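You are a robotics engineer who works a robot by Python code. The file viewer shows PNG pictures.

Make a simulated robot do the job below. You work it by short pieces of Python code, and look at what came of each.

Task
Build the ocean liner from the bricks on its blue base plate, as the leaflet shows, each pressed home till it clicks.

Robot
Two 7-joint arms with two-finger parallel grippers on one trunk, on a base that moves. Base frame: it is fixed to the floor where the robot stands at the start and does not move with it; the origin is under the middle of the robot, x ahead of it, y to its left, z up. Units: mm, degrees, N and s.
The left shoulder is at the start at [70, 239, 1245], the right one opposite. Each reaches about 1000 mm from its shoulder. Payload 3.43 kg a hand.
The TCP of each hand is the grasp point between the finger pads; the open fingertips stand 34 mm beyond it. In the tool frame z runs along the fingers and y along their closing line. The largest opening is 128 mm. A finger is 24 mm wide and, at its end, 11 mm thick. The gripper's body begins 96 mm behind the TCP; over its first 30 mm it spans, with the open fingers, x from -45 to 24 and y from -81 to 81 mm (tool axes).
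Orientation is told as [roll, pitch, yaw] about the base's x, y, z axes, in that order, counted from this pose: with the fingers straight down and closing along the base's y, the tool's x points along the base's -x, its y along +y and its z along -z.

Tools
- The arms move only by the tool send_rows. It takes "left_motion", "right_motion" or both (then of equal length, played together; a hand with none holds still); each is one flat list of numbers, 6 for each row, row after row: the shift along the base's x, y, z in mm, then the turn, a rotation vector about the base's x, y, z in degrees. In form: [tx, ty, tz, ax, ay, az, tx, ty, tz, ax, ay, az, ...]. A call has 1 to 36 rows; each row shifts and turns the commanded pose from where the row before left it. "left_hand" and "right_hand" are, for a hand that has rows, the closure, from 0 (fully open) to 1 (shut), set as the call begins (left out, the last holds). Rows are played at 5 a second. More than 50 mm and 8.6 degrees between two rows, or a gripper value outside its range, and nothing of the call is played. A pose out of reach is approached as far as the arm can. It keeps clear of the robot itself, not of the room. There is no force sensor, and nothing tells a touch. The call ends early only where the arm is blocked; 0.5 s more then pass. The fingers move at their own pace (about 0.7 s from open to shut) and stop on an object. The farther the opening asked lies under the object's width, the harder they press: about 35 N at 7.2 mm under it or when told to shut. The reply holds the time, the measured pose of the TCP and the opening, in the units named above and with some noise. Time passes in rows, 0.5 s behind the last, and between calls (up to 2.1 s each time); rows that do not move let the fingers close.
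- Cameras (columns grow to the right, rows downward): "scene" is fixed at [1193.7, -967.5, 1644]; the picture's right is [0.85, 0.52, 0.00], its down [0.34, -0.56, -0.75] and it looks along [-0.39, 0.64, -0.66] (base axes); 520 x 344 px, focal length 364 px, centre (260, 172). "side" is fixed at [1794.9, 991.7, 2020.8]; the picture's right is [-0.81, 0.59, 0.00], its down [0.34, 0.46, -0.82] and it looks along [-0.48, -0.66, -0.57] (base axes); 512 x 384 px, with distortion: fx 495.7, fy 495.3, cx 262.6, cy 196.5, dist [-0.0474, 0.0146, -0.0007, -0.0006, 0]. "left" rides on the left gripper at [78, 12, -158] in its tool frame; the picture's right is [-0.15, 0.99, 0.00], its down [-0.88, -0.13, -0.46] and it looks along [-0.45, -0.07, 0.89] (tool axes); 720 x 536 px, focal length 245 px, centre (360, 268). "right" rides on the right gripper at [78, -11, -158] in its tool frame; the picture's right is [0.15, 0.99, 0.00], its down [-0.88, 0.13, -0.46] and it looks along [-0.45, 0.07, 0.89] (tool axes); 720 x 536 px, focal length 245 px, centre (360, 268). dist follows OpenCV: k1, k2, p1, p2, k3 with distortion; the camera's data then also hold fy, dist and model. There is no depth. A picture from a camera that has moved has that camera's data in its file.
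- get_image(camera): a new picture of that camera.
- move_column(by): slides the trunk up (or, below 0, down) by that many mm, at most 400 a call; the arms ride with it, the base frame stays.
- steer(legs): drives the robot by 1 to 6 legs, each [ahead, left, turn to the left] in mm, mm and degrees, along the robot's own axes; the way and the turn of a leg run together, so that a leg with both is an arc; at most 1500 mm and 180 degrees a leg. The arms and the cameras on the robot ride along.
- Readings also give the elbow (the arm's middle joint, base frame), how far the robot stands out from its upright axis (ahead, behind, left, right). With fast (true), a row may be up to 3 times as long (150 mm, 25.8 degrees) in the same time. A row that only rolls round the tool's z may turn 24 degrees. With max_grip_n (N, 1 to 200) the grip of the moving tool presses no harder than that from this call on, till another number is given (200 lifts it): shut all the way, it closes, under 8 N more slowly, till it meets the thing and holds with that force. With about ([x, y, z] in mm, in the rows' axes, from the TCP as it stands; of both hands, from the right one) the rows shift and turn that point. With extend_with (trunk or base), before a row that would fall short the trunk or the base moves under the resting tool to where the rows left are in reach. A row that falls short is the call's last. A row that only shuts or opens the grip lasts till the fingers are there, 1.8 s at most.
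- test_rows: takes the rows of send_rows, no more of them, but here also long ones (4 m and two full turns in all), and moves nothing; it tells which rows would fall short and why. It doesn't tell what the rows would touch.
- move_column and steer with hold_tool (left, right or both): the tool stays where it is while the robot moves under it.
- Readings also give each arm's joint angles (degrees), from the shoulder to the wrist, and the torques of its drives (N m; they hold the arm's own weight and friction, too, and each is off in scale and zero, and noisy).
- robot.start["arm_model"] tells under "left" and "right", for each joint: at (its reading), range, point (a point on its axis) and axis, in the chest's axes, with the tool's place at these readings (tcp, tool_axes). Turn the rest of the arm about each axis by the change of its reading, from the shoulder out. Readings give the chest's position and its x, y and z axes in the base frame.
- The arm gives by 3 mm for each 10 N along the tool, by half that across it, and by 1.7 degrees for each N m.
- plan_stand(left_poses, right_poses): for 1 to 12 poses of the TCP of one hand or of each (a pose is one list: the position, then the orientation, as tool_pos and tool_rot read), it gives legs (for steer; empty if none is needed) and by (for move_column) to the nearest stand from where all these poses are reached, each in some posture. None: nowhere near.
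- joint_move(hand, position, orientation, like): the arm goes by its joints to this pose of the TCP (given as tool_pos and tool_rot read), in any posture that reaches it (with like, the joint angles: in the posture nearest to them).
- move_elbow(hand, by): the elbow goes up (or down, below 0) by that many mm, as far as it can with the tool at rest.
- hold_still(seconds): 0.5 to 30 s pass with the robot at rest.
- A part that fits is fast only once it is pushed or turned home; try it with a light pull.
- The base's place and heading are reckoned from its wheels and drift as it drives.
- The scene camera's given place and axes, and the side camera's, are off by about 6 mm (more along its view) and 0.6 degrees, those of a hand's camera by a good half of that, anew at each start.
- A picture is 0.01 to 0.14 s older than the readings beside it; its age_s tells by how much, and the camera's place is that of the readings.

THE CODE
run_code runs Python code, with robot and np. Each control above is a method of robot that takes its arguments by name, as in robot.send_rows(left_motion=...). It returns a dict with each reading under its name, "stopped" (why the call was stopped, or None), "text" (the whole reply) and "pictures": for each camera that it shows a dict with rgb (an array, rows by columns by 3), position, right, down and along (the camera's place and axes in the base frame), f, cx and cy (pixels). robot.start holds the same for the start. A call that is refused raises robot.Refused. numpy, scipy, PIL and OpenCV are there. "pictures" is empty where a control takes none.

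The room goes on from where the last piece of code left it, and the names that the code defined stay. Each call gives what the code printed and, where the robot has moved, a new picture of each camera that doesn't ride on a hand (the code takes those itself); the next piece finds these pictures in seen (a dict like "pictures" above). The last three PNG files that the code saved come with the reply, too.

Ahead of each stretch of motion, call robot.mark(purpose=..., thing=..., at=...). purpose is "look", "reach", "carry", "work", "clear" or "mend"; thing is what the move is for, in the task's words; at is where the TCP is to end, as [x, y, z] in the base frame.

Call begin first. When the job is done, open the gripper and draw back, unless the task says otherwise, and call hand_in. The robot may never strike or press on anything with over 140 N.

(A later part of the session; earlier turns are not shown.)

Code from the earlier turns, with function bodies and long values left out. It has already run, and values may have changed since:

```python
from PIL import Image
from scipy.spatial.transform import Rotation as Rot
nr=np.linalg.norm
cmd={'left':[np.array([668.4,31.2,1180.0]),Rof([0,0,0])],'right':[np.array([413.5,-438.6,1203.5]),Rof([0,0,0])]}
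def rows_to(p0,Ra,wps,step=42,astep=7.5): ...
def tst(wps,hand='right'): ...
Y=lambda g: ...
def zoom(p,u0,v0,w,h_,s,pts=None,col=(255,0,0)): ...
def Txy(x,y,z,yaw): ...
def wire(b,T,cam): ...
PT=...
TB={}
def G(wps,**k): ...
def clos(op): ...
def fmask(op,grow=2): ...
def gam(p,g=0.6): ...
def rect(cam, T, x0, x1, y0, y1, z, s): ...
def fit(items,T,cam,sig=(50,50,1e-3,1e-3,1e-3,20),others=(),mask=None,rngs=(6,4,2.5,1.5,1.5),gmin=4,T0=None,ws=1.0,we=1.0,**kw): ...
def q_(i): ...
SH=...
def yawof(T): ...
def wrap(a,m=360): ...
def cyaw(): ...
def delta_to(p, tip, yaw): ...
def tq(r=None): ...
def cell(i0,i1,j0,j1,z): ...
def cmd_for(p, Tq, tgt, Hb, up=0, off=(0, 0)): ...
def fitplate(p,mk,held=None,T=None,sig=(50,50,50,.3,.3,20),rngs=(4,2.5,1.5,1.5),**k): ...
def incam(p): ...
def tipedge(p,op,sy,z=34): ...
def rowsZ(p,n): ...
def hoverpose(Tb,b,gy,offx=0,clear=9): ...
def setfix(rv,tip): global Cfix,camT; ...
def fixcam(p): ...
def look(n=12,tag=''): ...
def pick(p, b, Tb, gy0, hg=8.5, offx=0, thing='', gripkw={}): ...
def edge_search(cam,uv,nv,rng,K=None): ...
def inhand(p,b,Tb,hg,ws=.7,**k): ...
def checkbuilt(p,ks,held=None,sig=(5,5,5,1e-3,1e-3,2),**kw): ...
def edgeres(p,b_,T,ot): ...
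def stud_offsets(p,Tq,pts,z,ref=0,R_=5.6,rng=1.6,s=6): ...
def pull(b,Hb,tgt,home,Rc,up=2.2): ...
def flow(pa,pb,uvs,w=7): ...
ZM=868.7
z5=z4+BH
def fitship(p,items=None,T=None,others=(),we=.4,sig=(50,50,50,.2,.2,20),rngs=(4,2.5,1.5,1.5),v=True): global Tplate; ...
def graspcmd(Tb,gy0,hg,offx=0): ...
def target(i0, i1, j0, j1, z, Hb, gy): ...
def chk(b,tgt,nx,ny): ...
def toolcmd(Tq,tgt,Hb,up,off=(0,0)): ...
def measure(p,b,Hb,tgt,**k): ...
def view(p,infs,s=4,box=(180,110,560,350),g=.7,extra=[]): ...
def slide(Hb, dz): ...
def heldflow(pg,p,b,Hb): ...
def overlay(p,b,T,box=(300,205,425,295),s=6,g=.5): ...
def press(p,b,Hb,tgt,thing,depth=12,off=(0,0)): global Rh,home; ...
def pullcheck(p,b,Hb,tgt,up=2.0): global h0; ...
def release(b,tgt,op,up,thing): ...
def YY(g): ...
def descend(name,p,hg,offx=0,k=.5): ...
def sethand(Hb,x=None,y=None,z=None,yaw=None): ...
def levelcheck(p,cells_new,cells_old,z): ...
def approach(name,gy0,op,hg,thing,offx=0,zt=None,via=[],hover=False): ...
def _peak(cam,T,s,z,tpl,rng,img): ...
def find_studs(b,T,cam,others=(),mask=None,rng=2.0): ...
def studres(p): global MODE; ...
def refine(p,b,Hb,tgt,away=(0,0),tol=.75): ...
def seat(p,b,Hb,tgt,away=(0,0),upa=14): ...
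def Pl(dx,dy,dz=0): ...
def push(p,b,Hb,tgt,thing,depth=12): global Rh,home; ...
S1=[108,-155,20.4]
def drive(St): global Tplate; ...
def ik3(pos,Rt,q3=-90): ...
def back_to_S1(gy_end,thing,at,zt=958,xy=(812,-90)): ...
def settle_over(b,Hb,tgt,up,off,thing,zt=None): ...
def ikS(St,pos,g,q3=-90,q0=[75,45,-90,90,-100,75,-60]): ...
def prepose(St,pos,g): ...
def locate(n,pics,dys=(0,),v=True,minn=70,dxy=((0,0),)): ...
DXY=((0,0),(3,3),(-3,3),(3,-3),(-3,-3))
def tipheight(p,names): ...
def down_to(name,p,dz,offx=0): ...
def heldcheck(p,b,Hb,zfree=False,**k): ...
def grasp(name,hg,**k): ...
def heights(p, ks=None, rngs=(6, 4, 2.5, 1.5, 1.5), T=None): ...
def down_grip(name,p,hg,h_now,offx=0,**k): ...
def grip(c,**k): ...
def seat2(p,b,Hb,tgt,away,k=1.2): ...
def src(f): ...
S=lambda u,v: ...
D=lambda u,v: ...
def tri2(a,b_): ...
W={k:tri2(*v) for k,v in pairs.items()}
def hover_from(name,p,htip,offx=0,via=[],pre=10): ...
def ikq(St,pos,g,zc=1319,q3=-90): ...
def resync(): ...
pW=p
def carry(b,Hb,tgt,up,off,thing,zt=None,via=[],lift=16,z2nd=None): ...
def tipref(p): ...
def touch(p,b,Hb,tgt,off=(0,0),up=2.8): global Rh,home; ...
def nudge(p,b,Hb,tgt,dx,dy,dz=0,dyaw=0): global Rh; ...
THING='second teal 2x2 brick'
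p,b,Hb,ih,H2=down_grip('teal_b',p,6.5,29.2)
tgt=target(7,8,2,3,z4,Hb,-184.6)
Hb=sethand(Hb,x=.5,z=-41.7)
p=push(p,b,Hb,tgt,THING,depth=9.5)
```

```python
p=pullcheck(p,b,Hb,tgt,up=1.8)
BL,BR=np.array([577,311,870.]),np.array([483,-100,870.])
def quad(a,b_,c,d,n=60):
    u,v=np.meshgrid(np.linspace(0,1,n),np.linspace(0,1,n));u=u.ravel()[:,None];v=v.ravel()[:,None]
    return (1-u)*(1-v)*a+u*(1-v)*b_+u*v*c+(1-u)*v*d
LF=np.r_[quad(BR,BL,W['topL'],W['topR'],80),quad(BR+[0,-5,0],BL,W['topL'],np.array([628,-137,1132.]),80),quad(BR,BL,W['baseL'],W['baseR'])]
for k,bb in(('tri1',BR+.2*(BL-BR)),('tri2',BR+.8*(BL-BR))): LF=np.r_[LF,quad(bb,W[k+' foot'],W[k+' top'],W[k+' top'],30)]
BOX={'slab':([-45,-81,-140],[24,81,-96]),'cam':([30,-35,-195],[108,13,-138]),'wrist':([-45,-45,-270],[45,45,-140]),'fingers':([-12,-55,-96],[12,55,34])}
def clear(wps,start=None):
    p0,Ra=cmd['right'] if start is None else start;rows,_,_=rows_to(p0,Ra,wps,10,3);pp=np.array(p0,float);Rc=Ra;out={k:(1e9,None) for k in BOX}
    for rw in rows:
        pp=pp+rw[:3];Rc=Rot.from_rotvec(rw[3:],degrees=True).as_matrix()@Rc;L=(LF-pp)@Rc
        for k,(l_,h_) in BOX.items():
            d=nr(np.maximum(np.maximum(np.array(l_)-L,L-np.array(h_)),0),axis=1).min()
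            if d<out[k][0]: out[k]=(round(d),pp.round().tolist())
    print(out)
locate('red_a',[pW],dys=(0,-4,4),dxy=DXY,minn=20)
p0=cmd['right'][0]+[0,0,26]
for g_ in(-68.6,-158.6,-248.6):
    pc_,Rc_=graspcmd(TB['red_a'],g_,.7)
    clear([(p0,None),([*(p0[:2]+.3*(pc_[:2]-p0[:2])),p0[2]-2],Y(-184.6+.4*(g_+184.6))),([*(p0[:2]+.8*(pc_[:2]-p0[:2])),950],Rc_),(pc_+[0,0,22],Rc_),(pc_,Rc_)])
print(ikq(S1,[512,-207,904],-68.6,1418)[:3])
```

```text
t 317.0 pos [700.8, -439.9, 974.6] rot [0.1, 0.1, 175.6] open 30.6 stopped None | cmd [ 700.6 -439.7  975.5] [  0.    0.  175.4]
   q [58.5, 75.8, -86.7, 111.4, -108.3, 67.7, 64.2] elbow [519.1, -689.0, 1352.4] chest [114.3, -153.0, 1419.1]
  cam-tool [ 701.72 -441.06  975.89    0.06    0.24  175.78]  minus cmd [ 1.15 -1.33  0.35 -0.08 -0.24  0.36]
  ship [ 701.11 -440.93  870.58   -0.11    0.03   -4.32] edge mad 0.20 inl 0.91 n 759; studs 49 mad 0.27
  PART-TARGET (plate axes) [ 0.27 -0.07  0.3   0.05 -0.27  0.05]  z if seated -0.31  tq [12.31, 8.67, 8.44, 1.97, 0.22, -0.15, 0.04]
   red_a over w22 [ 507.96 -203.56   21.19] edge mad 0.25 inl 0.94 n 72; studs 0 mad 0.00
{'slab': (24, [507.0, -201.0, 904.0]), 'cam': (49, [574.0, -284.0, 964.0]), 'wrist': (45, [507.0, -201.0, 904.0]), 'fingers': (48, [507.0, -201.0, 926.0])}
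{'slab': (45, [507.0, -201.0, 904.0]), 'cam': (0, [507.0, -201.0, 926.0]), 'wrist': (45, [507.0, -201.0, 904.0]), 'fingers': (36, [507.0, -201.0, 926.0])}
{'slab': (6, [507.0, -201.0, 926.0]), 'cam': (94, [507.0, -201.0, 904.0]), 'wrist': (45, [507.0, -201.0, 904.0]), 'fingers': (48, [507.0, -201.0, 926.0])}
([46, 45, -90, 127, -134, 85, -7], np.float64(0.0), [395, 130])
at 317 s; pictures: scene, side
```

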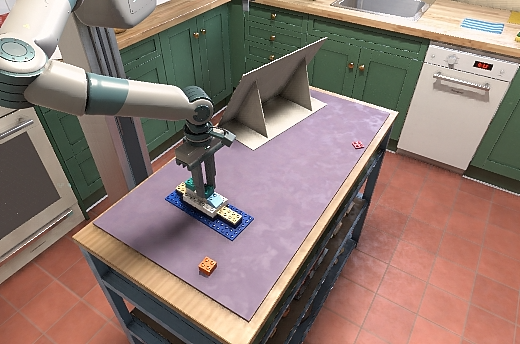

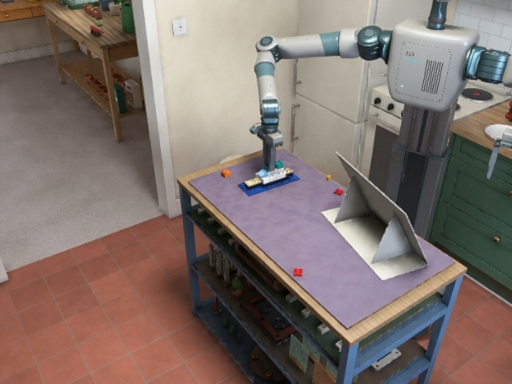

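```python
release(b,tgt,52,26,THING)
THING='red 2x2 plate'
TB['red_a']=Txy(510,-206,ZM,21.3)
p0=cmd['right'][0];pc_,Rc_=graspcmd(TB['red_a'],-68.7,.7)
vv=[([*(p0[:2]+.3*(pc_[:2]-p0[:2])),p0[2]-2],Y(-184.6+.36*116)),([*(p0[:2]+.85*(pc_[:2]-p0[:2])),948],Rc_)]
robot.mark(purpose='reach',thing=THING,at=[float(v) for v in pc_])
hv=np.array([*pc_[:2],ZM+34+23])
G(vv+[(hv+[2,-3,7],Rc_,26),(hv,Rc_)]+rowsZ(hv,2),grip=clos(52),astep=8.4)
p=look(24,'over red_a')
locate('red_a',[p],dys=(0,-3,3),dxy=DXY,minn=30);tipheight(p,['red_a'])
try: hs=tipref(p)
except Exception as e: print(e)
Image.fromarray(gam(p,.9)['rgb'] if isinstance(gam(p,.9),dict) else gam(p,.9)).resize((1440,1072),Image.BICUBIC).save('b.png')
Image.fromarray(overlay(p,PT['red_a'][0],TB['red_a'],box=(305,195,415,290),s=9,g=.7)).save('a.png')
```

```text
t 319.2 pos [701.8, -440.0, 1000.6] rot [0.0, 0.1, 175.8] open 52.4 stopped None | cmd [ 700.6 -439.7 1001.5] [  0.    0.  175.4]
   q [60.2, 77.0, -85.1, 113.2, -106.5, 70.7, 64.0] elbow [511.8, -695.5, 1361.6] chest [114.4, -153.0, 1419.0]
t 323.7 pos [508.0, -203.9, 925.0] rot [0.0, 0.2, -68.6] open 52.4 stopped None | cmd [ 509.2 -203.5  925.7] [  0.    0.  -68.7]
   q [58.5, 44.7, -103.3, 131.4, -131.1, 80.0, 2.6] elbow [618.3, -515.2, 1242.0] chest [112.7, -151.4, 1418.2]
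  cam-tool [ 509.82 -202.34  925.44   -0.01    0.34  -68.51]  minus cmd [ 0.62  1.16 -0.26  0.31  0.13  0.19]
   red_a over red_a [ 511.31 -205.96   21.14] edge mad 0.09 inl 0.99 n 91; studs 4 mad 0.18
    red_a tips above mat 21.8 +- 1.1 edge mad 0.08 inl 0.99 n 114; studs 4 mad 0.15
    by readings 22.7, 22.3
    tips above mat by the ship 21.16 [ 701.11 -440.93  870.58    0.      0.     -4.32] edge mad nan inl nan n 0; studs 0 mad 0.00 50.0
at 324 s; pictures: scene, side, b.png, a.png
```

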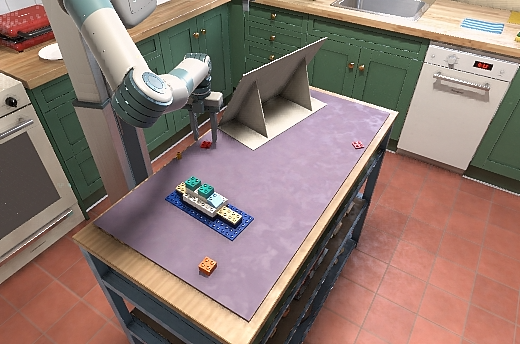

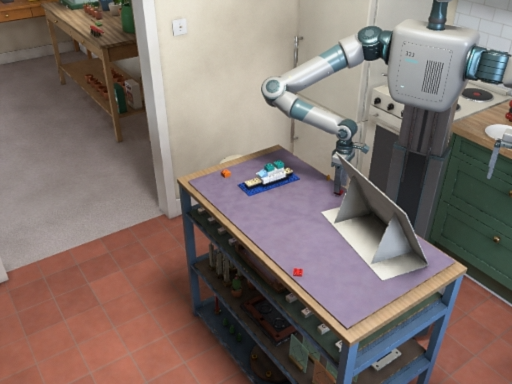

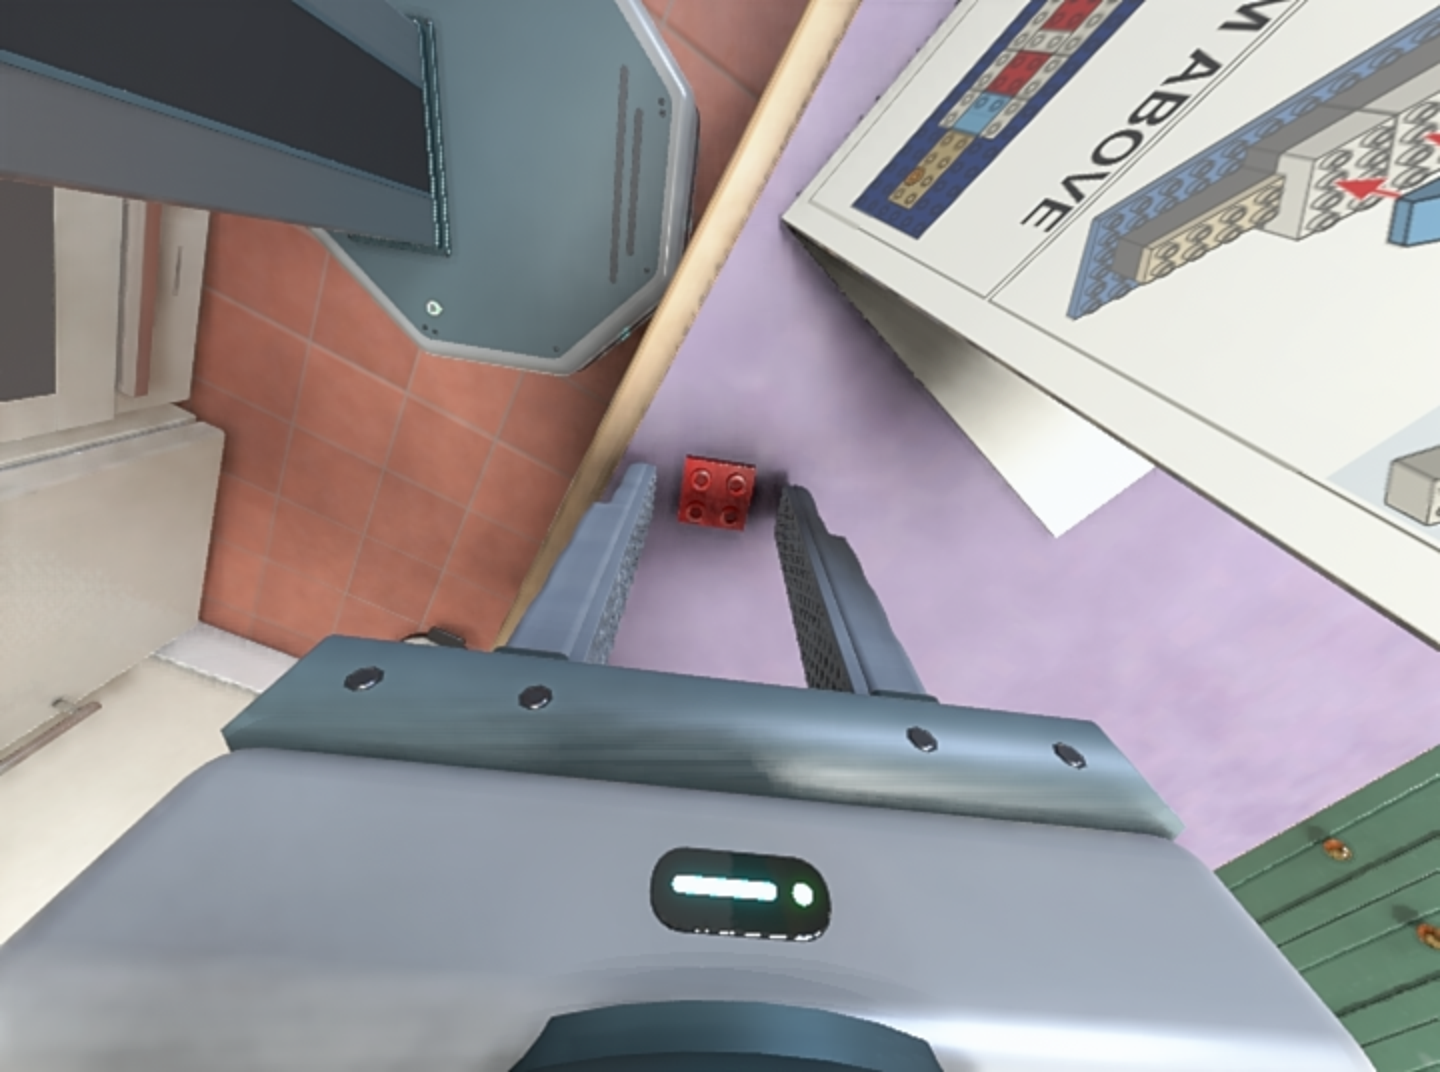

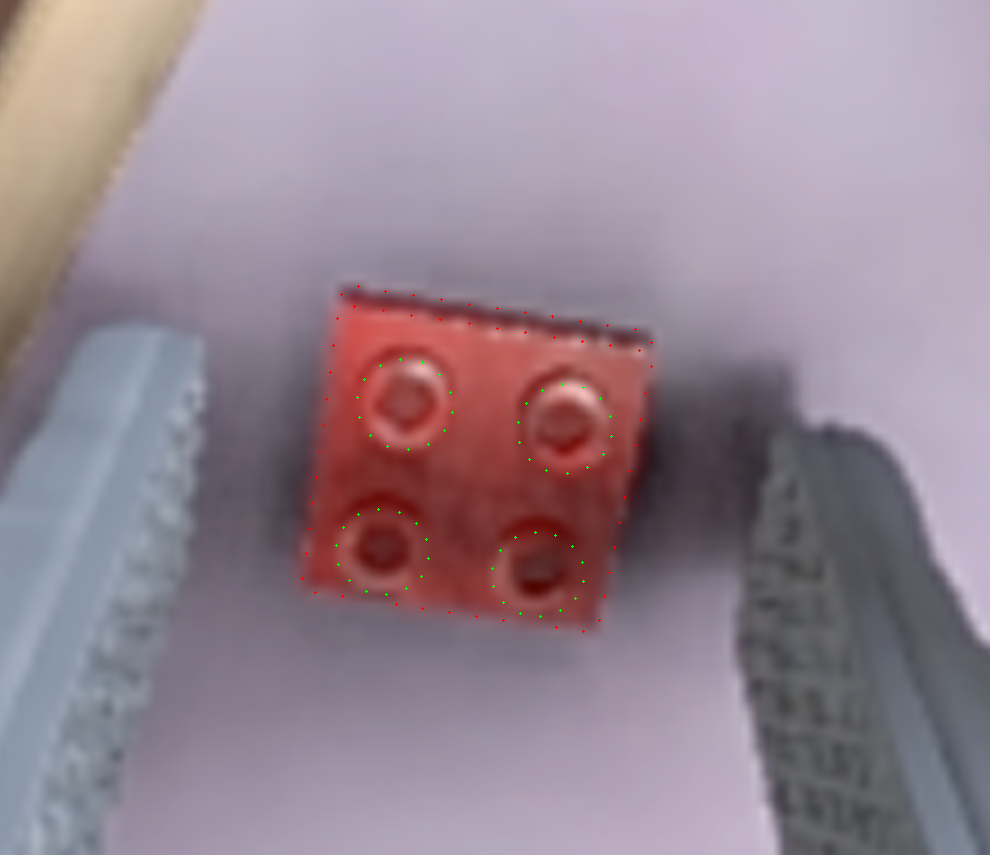

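```python
pL=p
p=down_to('red_a',p,21.4)
locate('red_a',[p],dys=(0,),minn=30);tipheight(p,['red_a']);print(tq(pL['r']),tq(p['r']))
Image.fromarray(zoom(gam(p,.9),400,0,200,140,6)).save('b.png')
Image.fromarray(overlay(p,PT['red_a'][0],TB['red_a'],box=(305,205,415,290),s=9,g=.7)).save('a.png')
```

```text
t 324.8 pos [511.9, -208.0, 903.0] rot [0.0, 0.2, -68.6] open 52.4 stopped None | cmd [ 510.8 -207.3  904.3] [  0.   0. -69.]
   q [56.6, 45.0, -104.0, 128.7, -133.1, 77.8, 1.1] elbow [610.3, -518.6, 1230.8] chest [112.7, -151.4, 1418.3]
  cam-tool [ 510.98 -207.99  903.62    0.02    0.36  -68.41]  minus cmd [ 0.21 -0.69 -0.68  0.34  0.12  0.64]
   red_a down red_a [ 510.17 -206.6    21.11] edge mad 0.09 inl 0.99 n 89; studs 4 mad 0.35
    red_a tips above mat 0.6 +- 0.9 edge mad 0.12 inl 0.97 n 113; studs 4 mad 0.25
    by readings 0.9, 0.3
[16.77, 5.25, 7.32, 4.94, 0.03, -0.1, -0.04] [17.01, 5.07, 6.52, 5.36, -0.03, 0.08, -0.01]
at 325 s; pictures: scene, side, b.png, a.png
```

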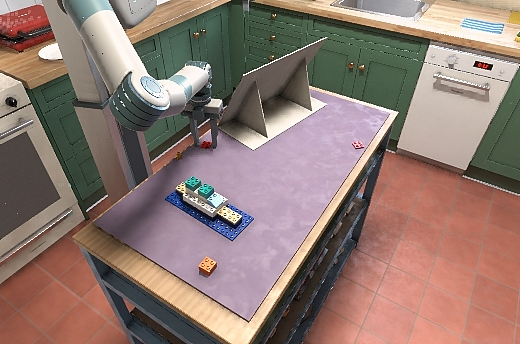

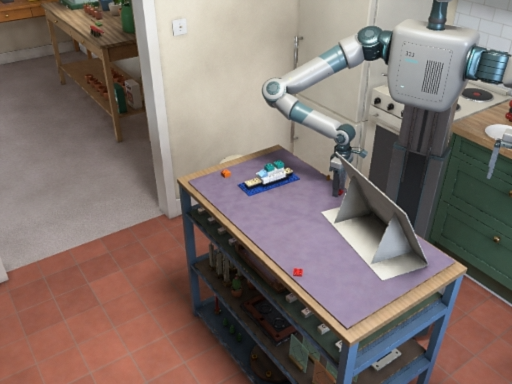

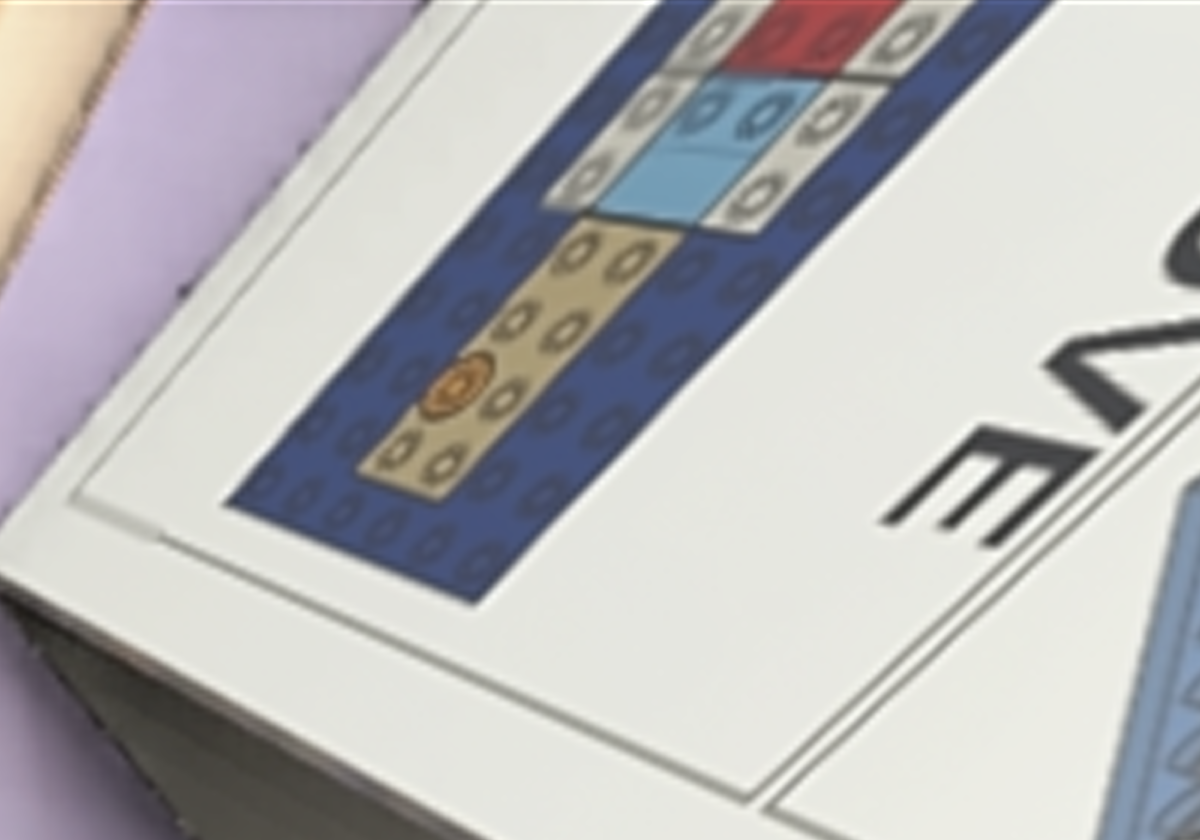

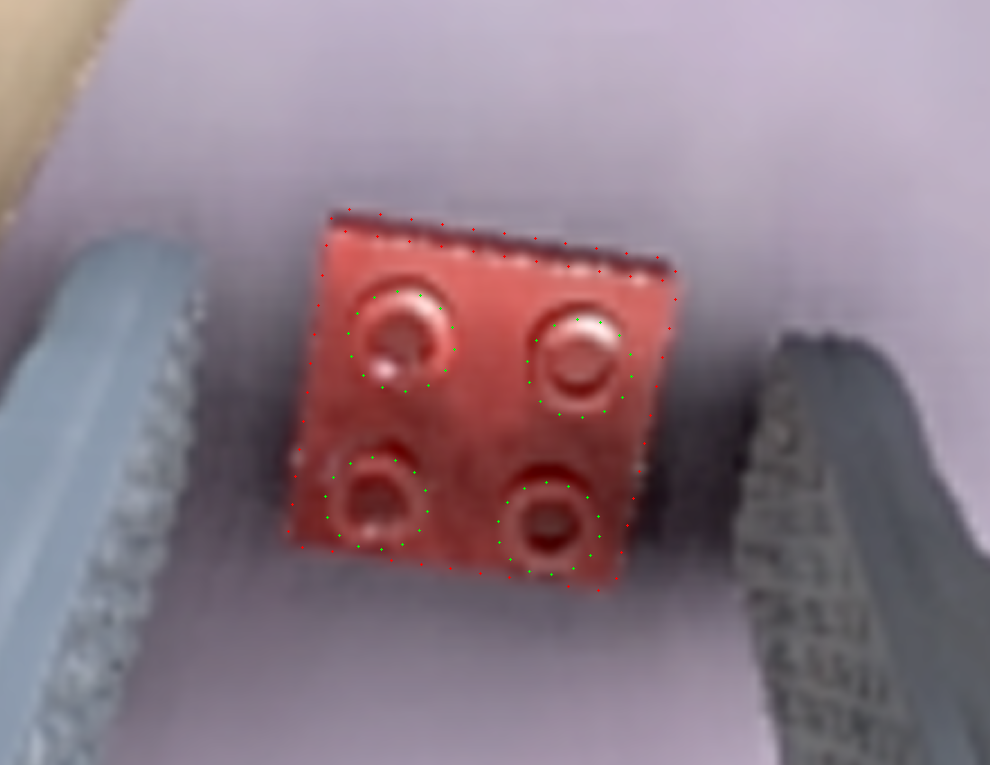

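```python
p,b,Hb,ih,H2=grasp('red_a',.6)
H3,_=heldcheck(p,b,Hb,True,nobottom=False);tipheight(p,['red_a']);pG=p
Image.fromarray(overlay(p,b,p['T']@Hb,box=(305,205,415,290),s=9,g=.7)).save('a.png')
```

```text
t 325.7 pos [511.3, -207.3, 904.1] rot [0.1, 0.2, -68.9] open 30.9 stopped None | cmd [ 510.8 -207.3  904.3] [  0.   0. -69.]
   q [57.3, 44.9, -104.7, 128.9, -133.1, 77.5, 1.9] elbow [611.4, -517.1, 1232.9] chest [112.4, -151.7, 1417.9]
  cam-tool [ 511.1  -206.92  904.1     0.11    0.31  -68.71]  minus cmd [ 0.33  0.38 -0.2   0.33  0.01  0.34]
  in hand [ -2.16  -0.07 -34.6   -0.     0.    90.03] edge mad 0.21 inl 0.98 n 42; studs 2 mad 0.16
  held now [ -2.51  -0.08 -33.8   -0.     0.    90.1 ] edge mad 0.11 inl 0.95 n 42; studs 2 mad 0.16
  held now [ -2.36  -0.07 -34.1   -0.     0.    90.2 ] edge mad 0.12 inl 0.98 n 65; studs 2 mad 0.20
    red_a tips above mat -0.1 +- 1.4 edge mad 0.10 inl 0.98 n 65; studs 2 mad 0.21
    by readings 1.4, 1.4
at 326 s; pictures: scene, side, a.png
```

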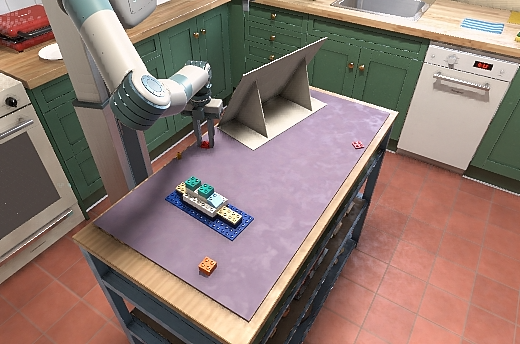

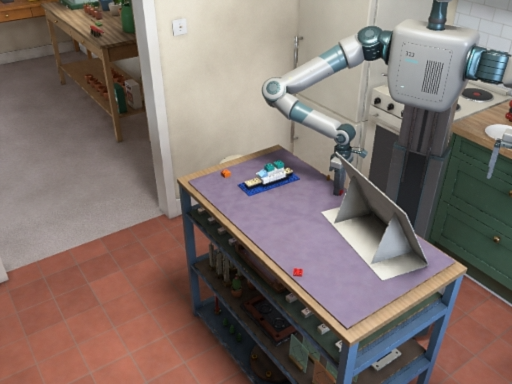

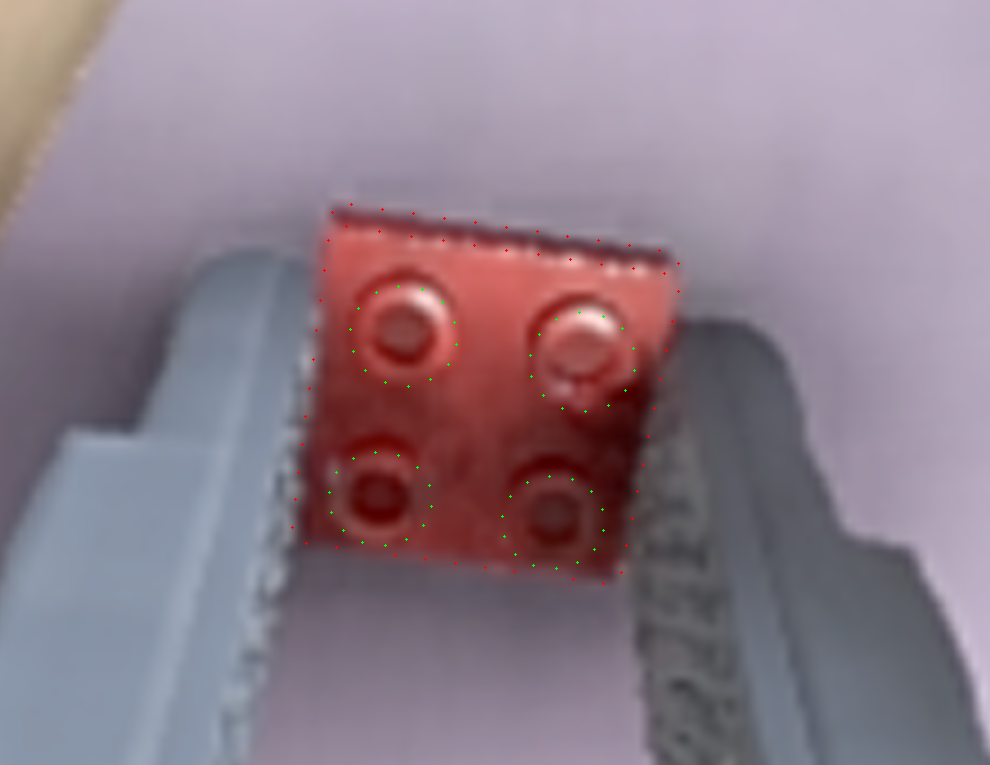

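```python
Hb=sethand(Hb,x=-2.18,y=-.08,z=-34.6,yaw=90.1)
tgt=target(4,5,2,3,z5,Hb,-94.4);chk(b,tgt,2,2)
p0=cmd['right'][0];vv=[(np.array([528,-268,976.]),Y(-75))]
clear([(p0+[0,0,18],None),(p0+[2,-8,36],None)]+vv+[([646,-426,1003],Y(-94.4))])
p=carry(b,Hb,tgt,SH+4,(0,0),THING,zt=ZM+z5+17+34.6,via=vv,z2nd=p0[2]+36)
fitship(p,others=[(b,p['T']@Hb)],rngs=(8,6,4,2));measure(p,b,Hb,tgt)
H3,_=heldcheck(p,b,Hb,True,nobottom=False);H4,_=heldcheck(p,b,Hb,False,nobottom=False)
view(p,[p['iq']],s=3,box=(200,100,600,350),g=1.1,extra=[wire(b,p['T']@H3,p)])
Image.fromarray(overlay(p,b,p['T']@Hb,box=(305,205,415,290),s=9,g=.7)).save('b.png')
```

```text
{'slab': (29, [511.0, -207.0, 913.0]), 'cam': (75, [511.0, -207.0, 913.0]), 'wrist': (48, [511.0, -207.0, 913.0]), 'fingers': (54, [511.0, -207.0, 922.0])}
t 329.2 pos [653.1, -437.0, 996.0] rot [0.2, 0.3, -94.2] open 30.9 stopped None | cmd [ 652.4 -437.   996.1] [  0.    0.  -94.4]
   q [67.1, 80.2, -97.0, 121.5, -110.0, 66.9, -19.2] elbow [497.4, -708.8, 1371.6] chest [113.8, -153.9, 1416.7]
  cam-tool [ 653.34 -438.02  995.42    0.06    0.37  -94.09]  minus cmd [ 0.99 -1.02 -0.68  0.36 -0.09  0.33]
  ship [ 700.15 -439.33  870.49   -0.04    0.05   -4.26] edge mad 0.25 inl 0.78 n 1123; studs 53 mad 0.28
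  ship [ 700.15 -439.34  870.49   -0.04    0.05   -4.26] edge mad 0.25 inl 0.78 n 1118; studs 53 mad 0.28
  PART-TARGET (plate axes) [ 1.09  0.18  7.8   0.41 -0.11  0.26]  z if seated 7.77  tq [10.85, 7.56, 9.14, 2.3, 0.06, -0.01, 0.05]
  held now [ -1.29  -0.   -36.45   0.    -0.    90.1 ] edge mad 0.18 inl 0.83 n 65; studs 2 mad 0.30
  held now [ -1.99  -0.03 -34.6    0.    -0.    90.08] edge mad 0.33 inl 0.75 n 65; studs 2 mad 0.41
at 329 s; pictures: scene, side, a.png, b.png
```

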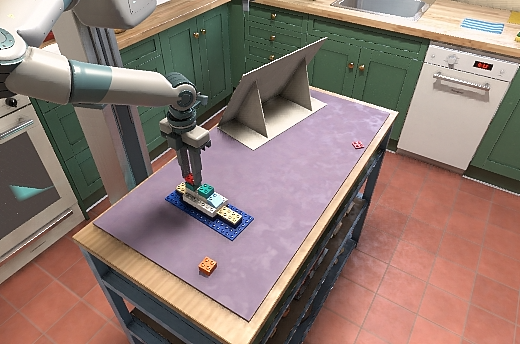

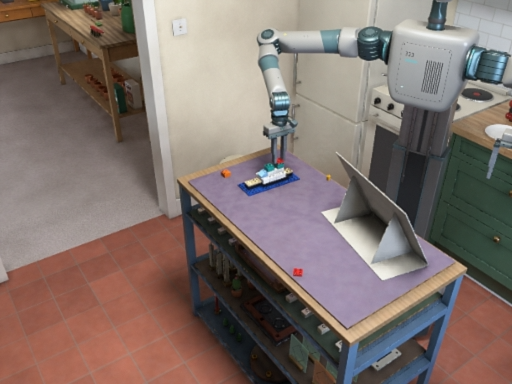

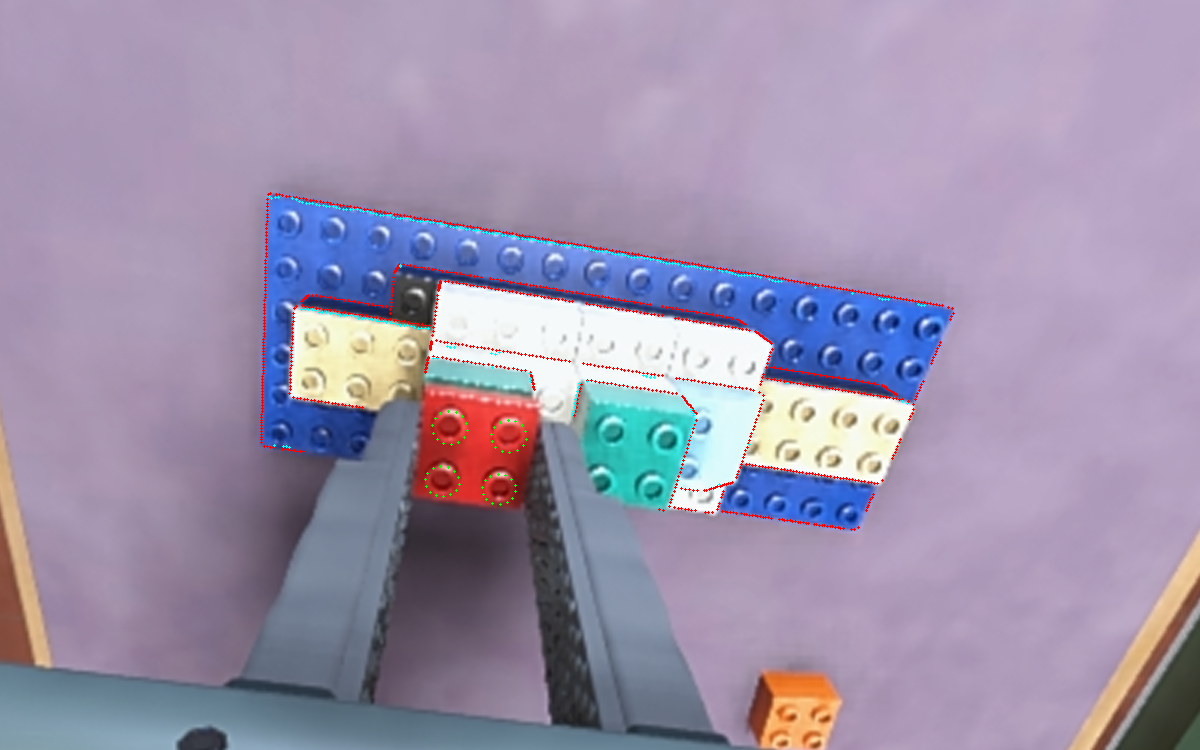

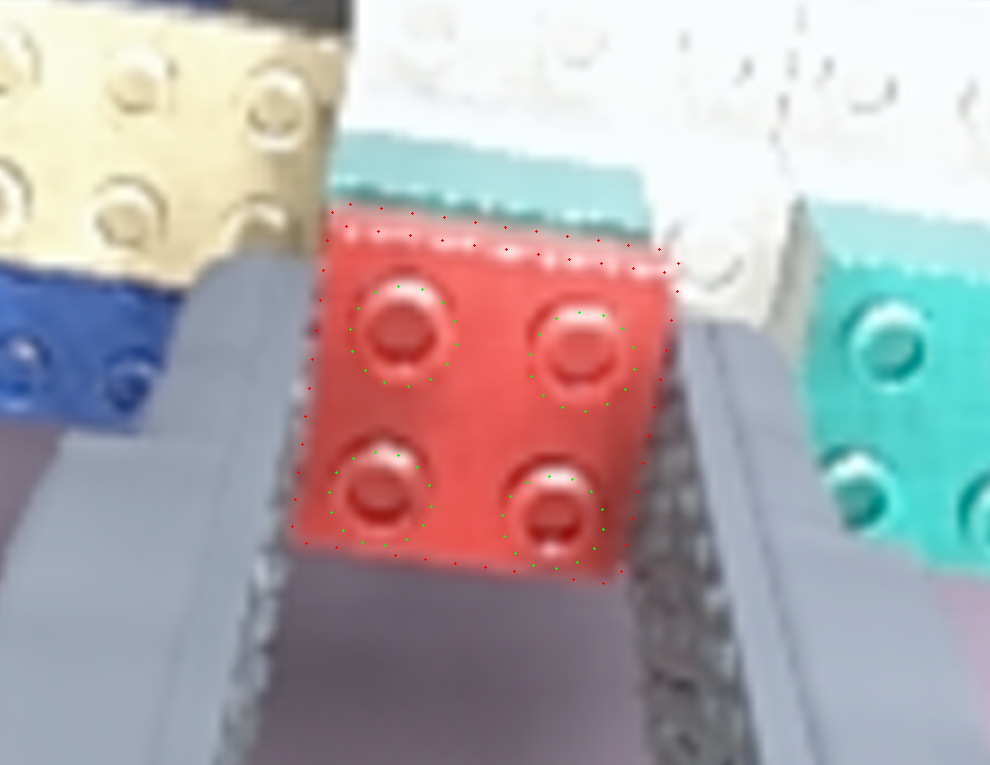

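```python
p=touch(p,b,Hb,tgt,off=(-0.1,-0.1))
```

```text
t 330.5 pos [652.4, -436.0, 991.0] rot [0.1, 0.2, -94.2] open 30.9 stopped None | cmd [ 651.1 -437.2  991.1] [  0.    0.  -94.7]
   q [66.6, 80.0, -97.1, 121.3, -110.5, 66.5, -19.0] elbow [499.5, -706.5, 1372.9] chest [113.3, -153.7, 1416.8]
  cam-tool [ 652.17 -437.54  992.22    0.09    0.36  -94.2 ]  minus cmd [ 1.04 -0.35  1.12  0.36 -0.12  0.49]
  ship [ 700.73 -439.71  870.93   -0.03    0.02   -4.35] edge mad 0.25 inl 0.78 n 1092; studs 55 mad 0.26
  PART-TARGET (plate axes) [-0.65  0.84  4.19  0.4  -0.11  0.25]  z if seated 1.93  tq [10.11, 7.04, 7.66, 1.62, 0.03, -0.02, -0.01]
at 331 s; pictures: scene, side
```

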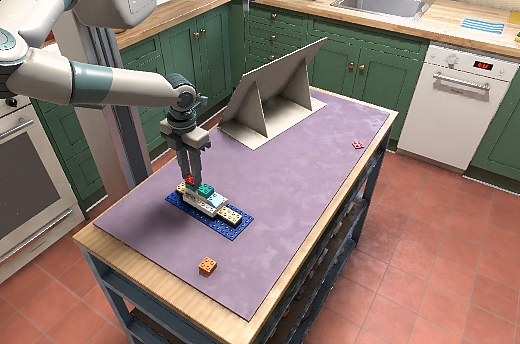

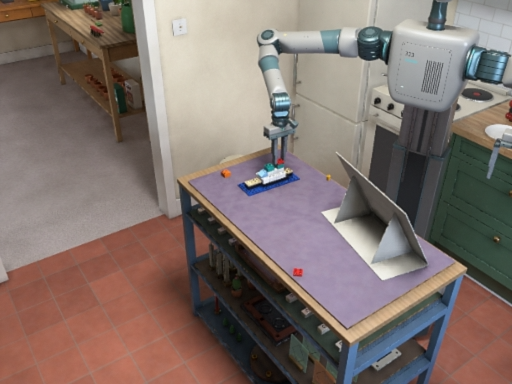

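```python
p=nudge(p,b,Hb,tgt,.8,-1.1,.3)
```

```text
t 331.4 pos [652.0, -438.4, 990.8] rot [0.1, 0.3, -94.3] open 30.9 stopped None | cmd [ 651.8 -438.4  991.4] [  0.    0.  -94.7]
   q [66.6, 80.1, -97.1, 121.0, -110.3, 66.3, -19.4] elbow [498.9, -706.5, 1369.3] chest [113.6, -153.8, 1416.7]
  cam-tool [ 653.37 -439.41  991.32    0.08    0.52  -94.15]  minus cmd [ 1.52 -1.06 -0.08  0.51 -0.12  0.54]
  ship [ 701.35 -440.23  870.59    0.04   -0.01   -4.16] edge mad 0.23 inl 0.80 n 1103; studs 54 mad 0.25
  PART-TARGET (plate axes) [ 0.06 -0.11  3.66  0.47 -0.08  0.12]  z if seated 3.95  tq [11.29, 8.99, 9.12, 1.65, -0.07, 0.03, -0.03]
at 331 s; pictures: scene, side
```

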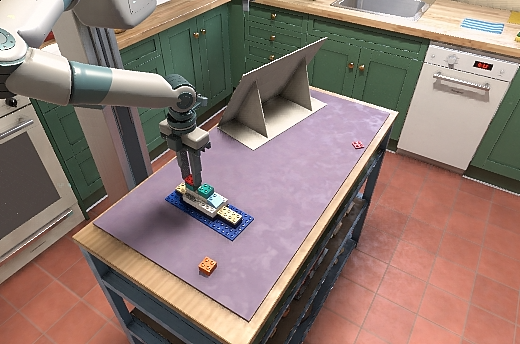

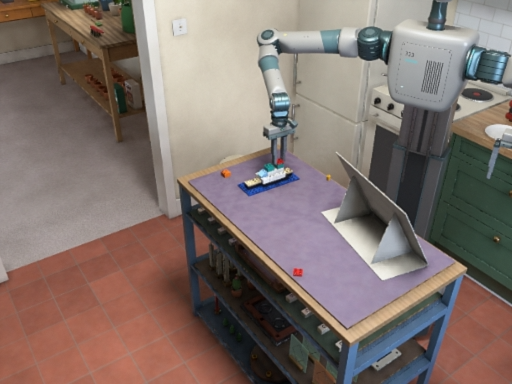

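```python
p=push(p,b,Hb,tgt,THING,depth=9.5)
H3,_=heldcheck(p,b,Hb,True,nobottom=False);H4,_=heldcheck(p,b,Hb,False,nobottom=False)
Image.fromarray(overlay(p,b,p['Tq']@tgt,box=(305,205,415,290),s=9,g=.8)).save('b.png')
```

```text
t 332.7 pos [653.8, -437.8, 987.5] rot [0.4, 0.0, -94.4] open 30.9 stopped None | cmd [ 651.8 -438.4  978.8] [  0.    0.  -94.7]
   q [66.0, 79.6, -97.1, 120.5, -110.9, 66.1, -19.1] elbow [504.6, -706.2, 1369.3] chest [111.7, -152.3, 1417.6]
  cam-tool [ 653.13 -438.46  987.3     0.31    0.2   -94.29]  minus cmd [ 1.28 -0.11  8.5   0.17 -0.32  0.4 ]
  ship [ 701.22 -439.62  870.35   -0.02    0.     -4.2 ] edge mad 0.24 inl 0.77 n 1096; studs 55 mad 0.23
  PART-TARGET (plate axes) [ 0.07 -0.09 -0.14  0.21 -0.31  0.01]  z if seated 0.10  tq [5.14, 3.88, 3.01, 0.83, 0.36, -0.95, -0.03]
  held now [ -0.81   0.04 -37.26   0.    -0.    89.95] edge mad 0.24 inl 0.85 n 40; studs 2 mad 0.41
  held now [ -2.01  -0.02 -34.6    0.    -0.    89.8 ] edge mad 0.56 inl 0.47 n 40; studs 2 mad 0.33
at 333 s; pictures: scene, side, b.png
```

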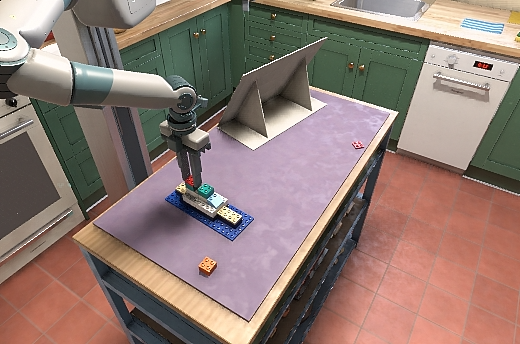

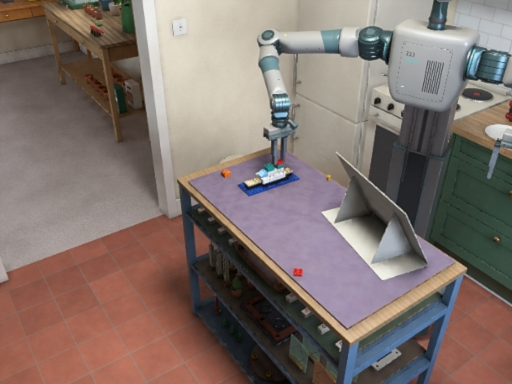

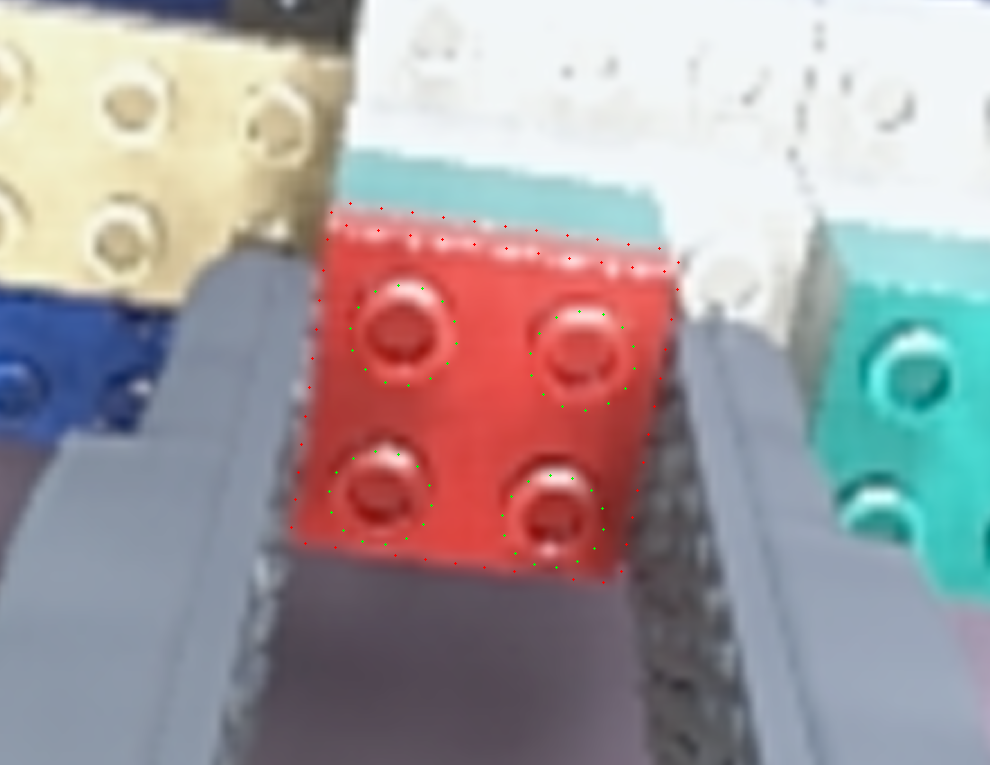

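```python
p=pullcheck(p,b,Hb,tgt,up=1.6)
locate('yel',[pW,p],dys=(0,),dxy=DXY,minn=20)
pc_,Rc_=graspcmd(Txy(*TB['yel'][:2,3],ZM,-94.4),-94.4,8)
tst([(cmd['right'][0]+[0,0,20],cmd['right'][1]),(pc_+[6,-5,40],Rc_),(pc_,Rc_),(pc_+[8,-3,40],Rc_)])
```

```text
t 334.1 pos [654.0, -437.9, 987.6] rot [0.2, 0.2, -94.2] open 30.9 stopped None | cmd [ 651.8 -438.4  988.2] [  0.    0.  -94.7]
   q [65.9, 79.8, -96.8, 120.8, -110.8, 66.1, -19.1] elbow [500.8, -708.7, 1370.1] chest [115.2, -153.2, 1416.4]
  cam-tool [ 653.58 -439.42  987.77    0.14    0.34  -94.15]  minus cmd [ 1.73 -1.07 -0.39  0.33 -0.17  0.54]
  ship [ 701.51 -440.31  870.76   -0.01    0.02   -4.09] edge mad 0.25 inl 0.78 n 1081; studs 56 mad 0.26
  PART-TARGET (plate axes) [ 0.11 -0.17 -0.09  0.35 -0.16  0.04]  z if seated 0.36  tq [12.01, 8.01, 9.48, 1.76, 0.14, -0.23, 0.0]
   yel over w22 [ 476.98 -307.82  -14.16] edge mad 0.09 inl 0.93 n 43; studs 1 mad 0.07
   yel after pull [ 477.33 -309.01  -11.75] edge mad 0.10 inl 0.93 n 44; studs 1 mad 0.22
every row is in reach
at 334 s; pictures: scene, side
```

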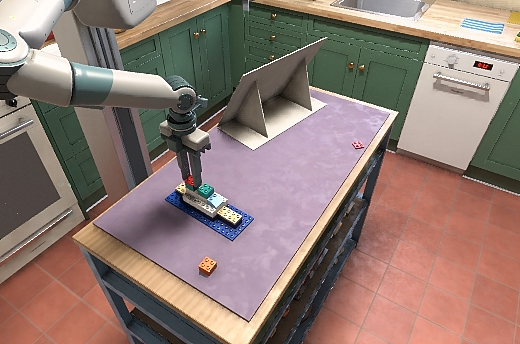

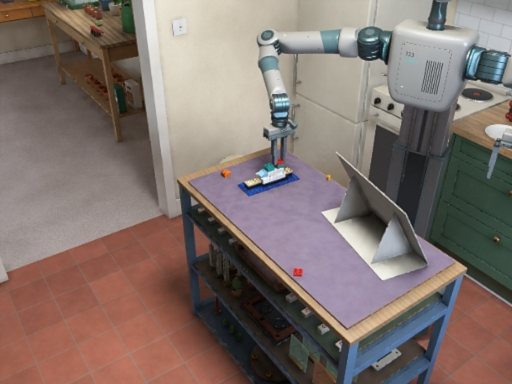

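```python
release(b,tgt,41,19,THING)
THING='yellow round brick'
TB['yel']=Txy(477.2,-308.4,ZM,-94.4)
p0=cmd['right'][0]
vv=[([*(p0[:2]+.26*(pc_[:2]-p0[:2])),p0[2]-2],None)]
approach('yel',-94.4,40,8,THING,zt=ZM+34+42,via=vv,hover=True)
p=look(24,'over yel')
locate('yel',[p],dys=(0,),dxy=DXY,minn=20);TB['yel']=Txy(*TB['yel'][:2,3],ZM,yawof(p['T']));tipheight(p,['yel'])
try: hs=tipref(p)
except Exception as e: print(e)
Image.fromarray(gam(p,.9)['rgb'] if isinstance(gam(p,.9),dict) else gam(p,.9)).resize((1440,1072),Image.BICUBIC).save('b.png')
Image.fromarray(overlay(p,PT['yel'][0],TB['yel'],box=(325,210,395,270),s=14,g=1)).save('a.png')
```

```text
t 335.6 pos [652.1, -438.7, 1005.3] rot [0.1, 0.2, -94.2] open 41.0 stopped None | cmd [ 651.8 -438.4 1007.2] [  0.    0.  -94.7]
   q [67.1, 80.9, -95.5, 122.2, -109.1, 68.3, -19.6] elbow [496.0, -712.3, 1374.3] chest [115.1, -153.3, 1416.4]
t 338.2 pos [478.6, -308.6, 934.9] rot [0.1, 0.1, -94.2] open 40.2 stopped None | cmd [ 476.4 -305.9  935.4] [  0.    0.  -94.4]
   q [52.4, 60.8, -103.8, 140.6, -139.1, 77.2, 23.2] elbow [557.9, -625.8, 1268.6] chest [113.8, -152.1, 1419.6]
  cam-tool [ 478.72 -308.79  935.24   -0.02    0.26  -94.15]  minus cmd [ 2.32 -2.89 -0.16  0.26  0.    0.25]
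   yel over yel [ 477.73 -308.5   -92.21] edge mad 0.18 inl 0.90 n 42; studs 1 mad 0.25
    yel tips above mat 32.3 +- 4.0 edge mad 0.16 inl 0.87 n 53; studs 1 mad 0.23
    by readings 32.5, 32.2
    tips above mat by the ship 31.09 [ 701.81 -439.11  870.43   -0.03    0.02   -4.09] edge mad 0.19 inl 0.90 n 572; studs 26 mad 0.11 0.51
at 338 s; pictures: scene, side, b.png, a.png
```

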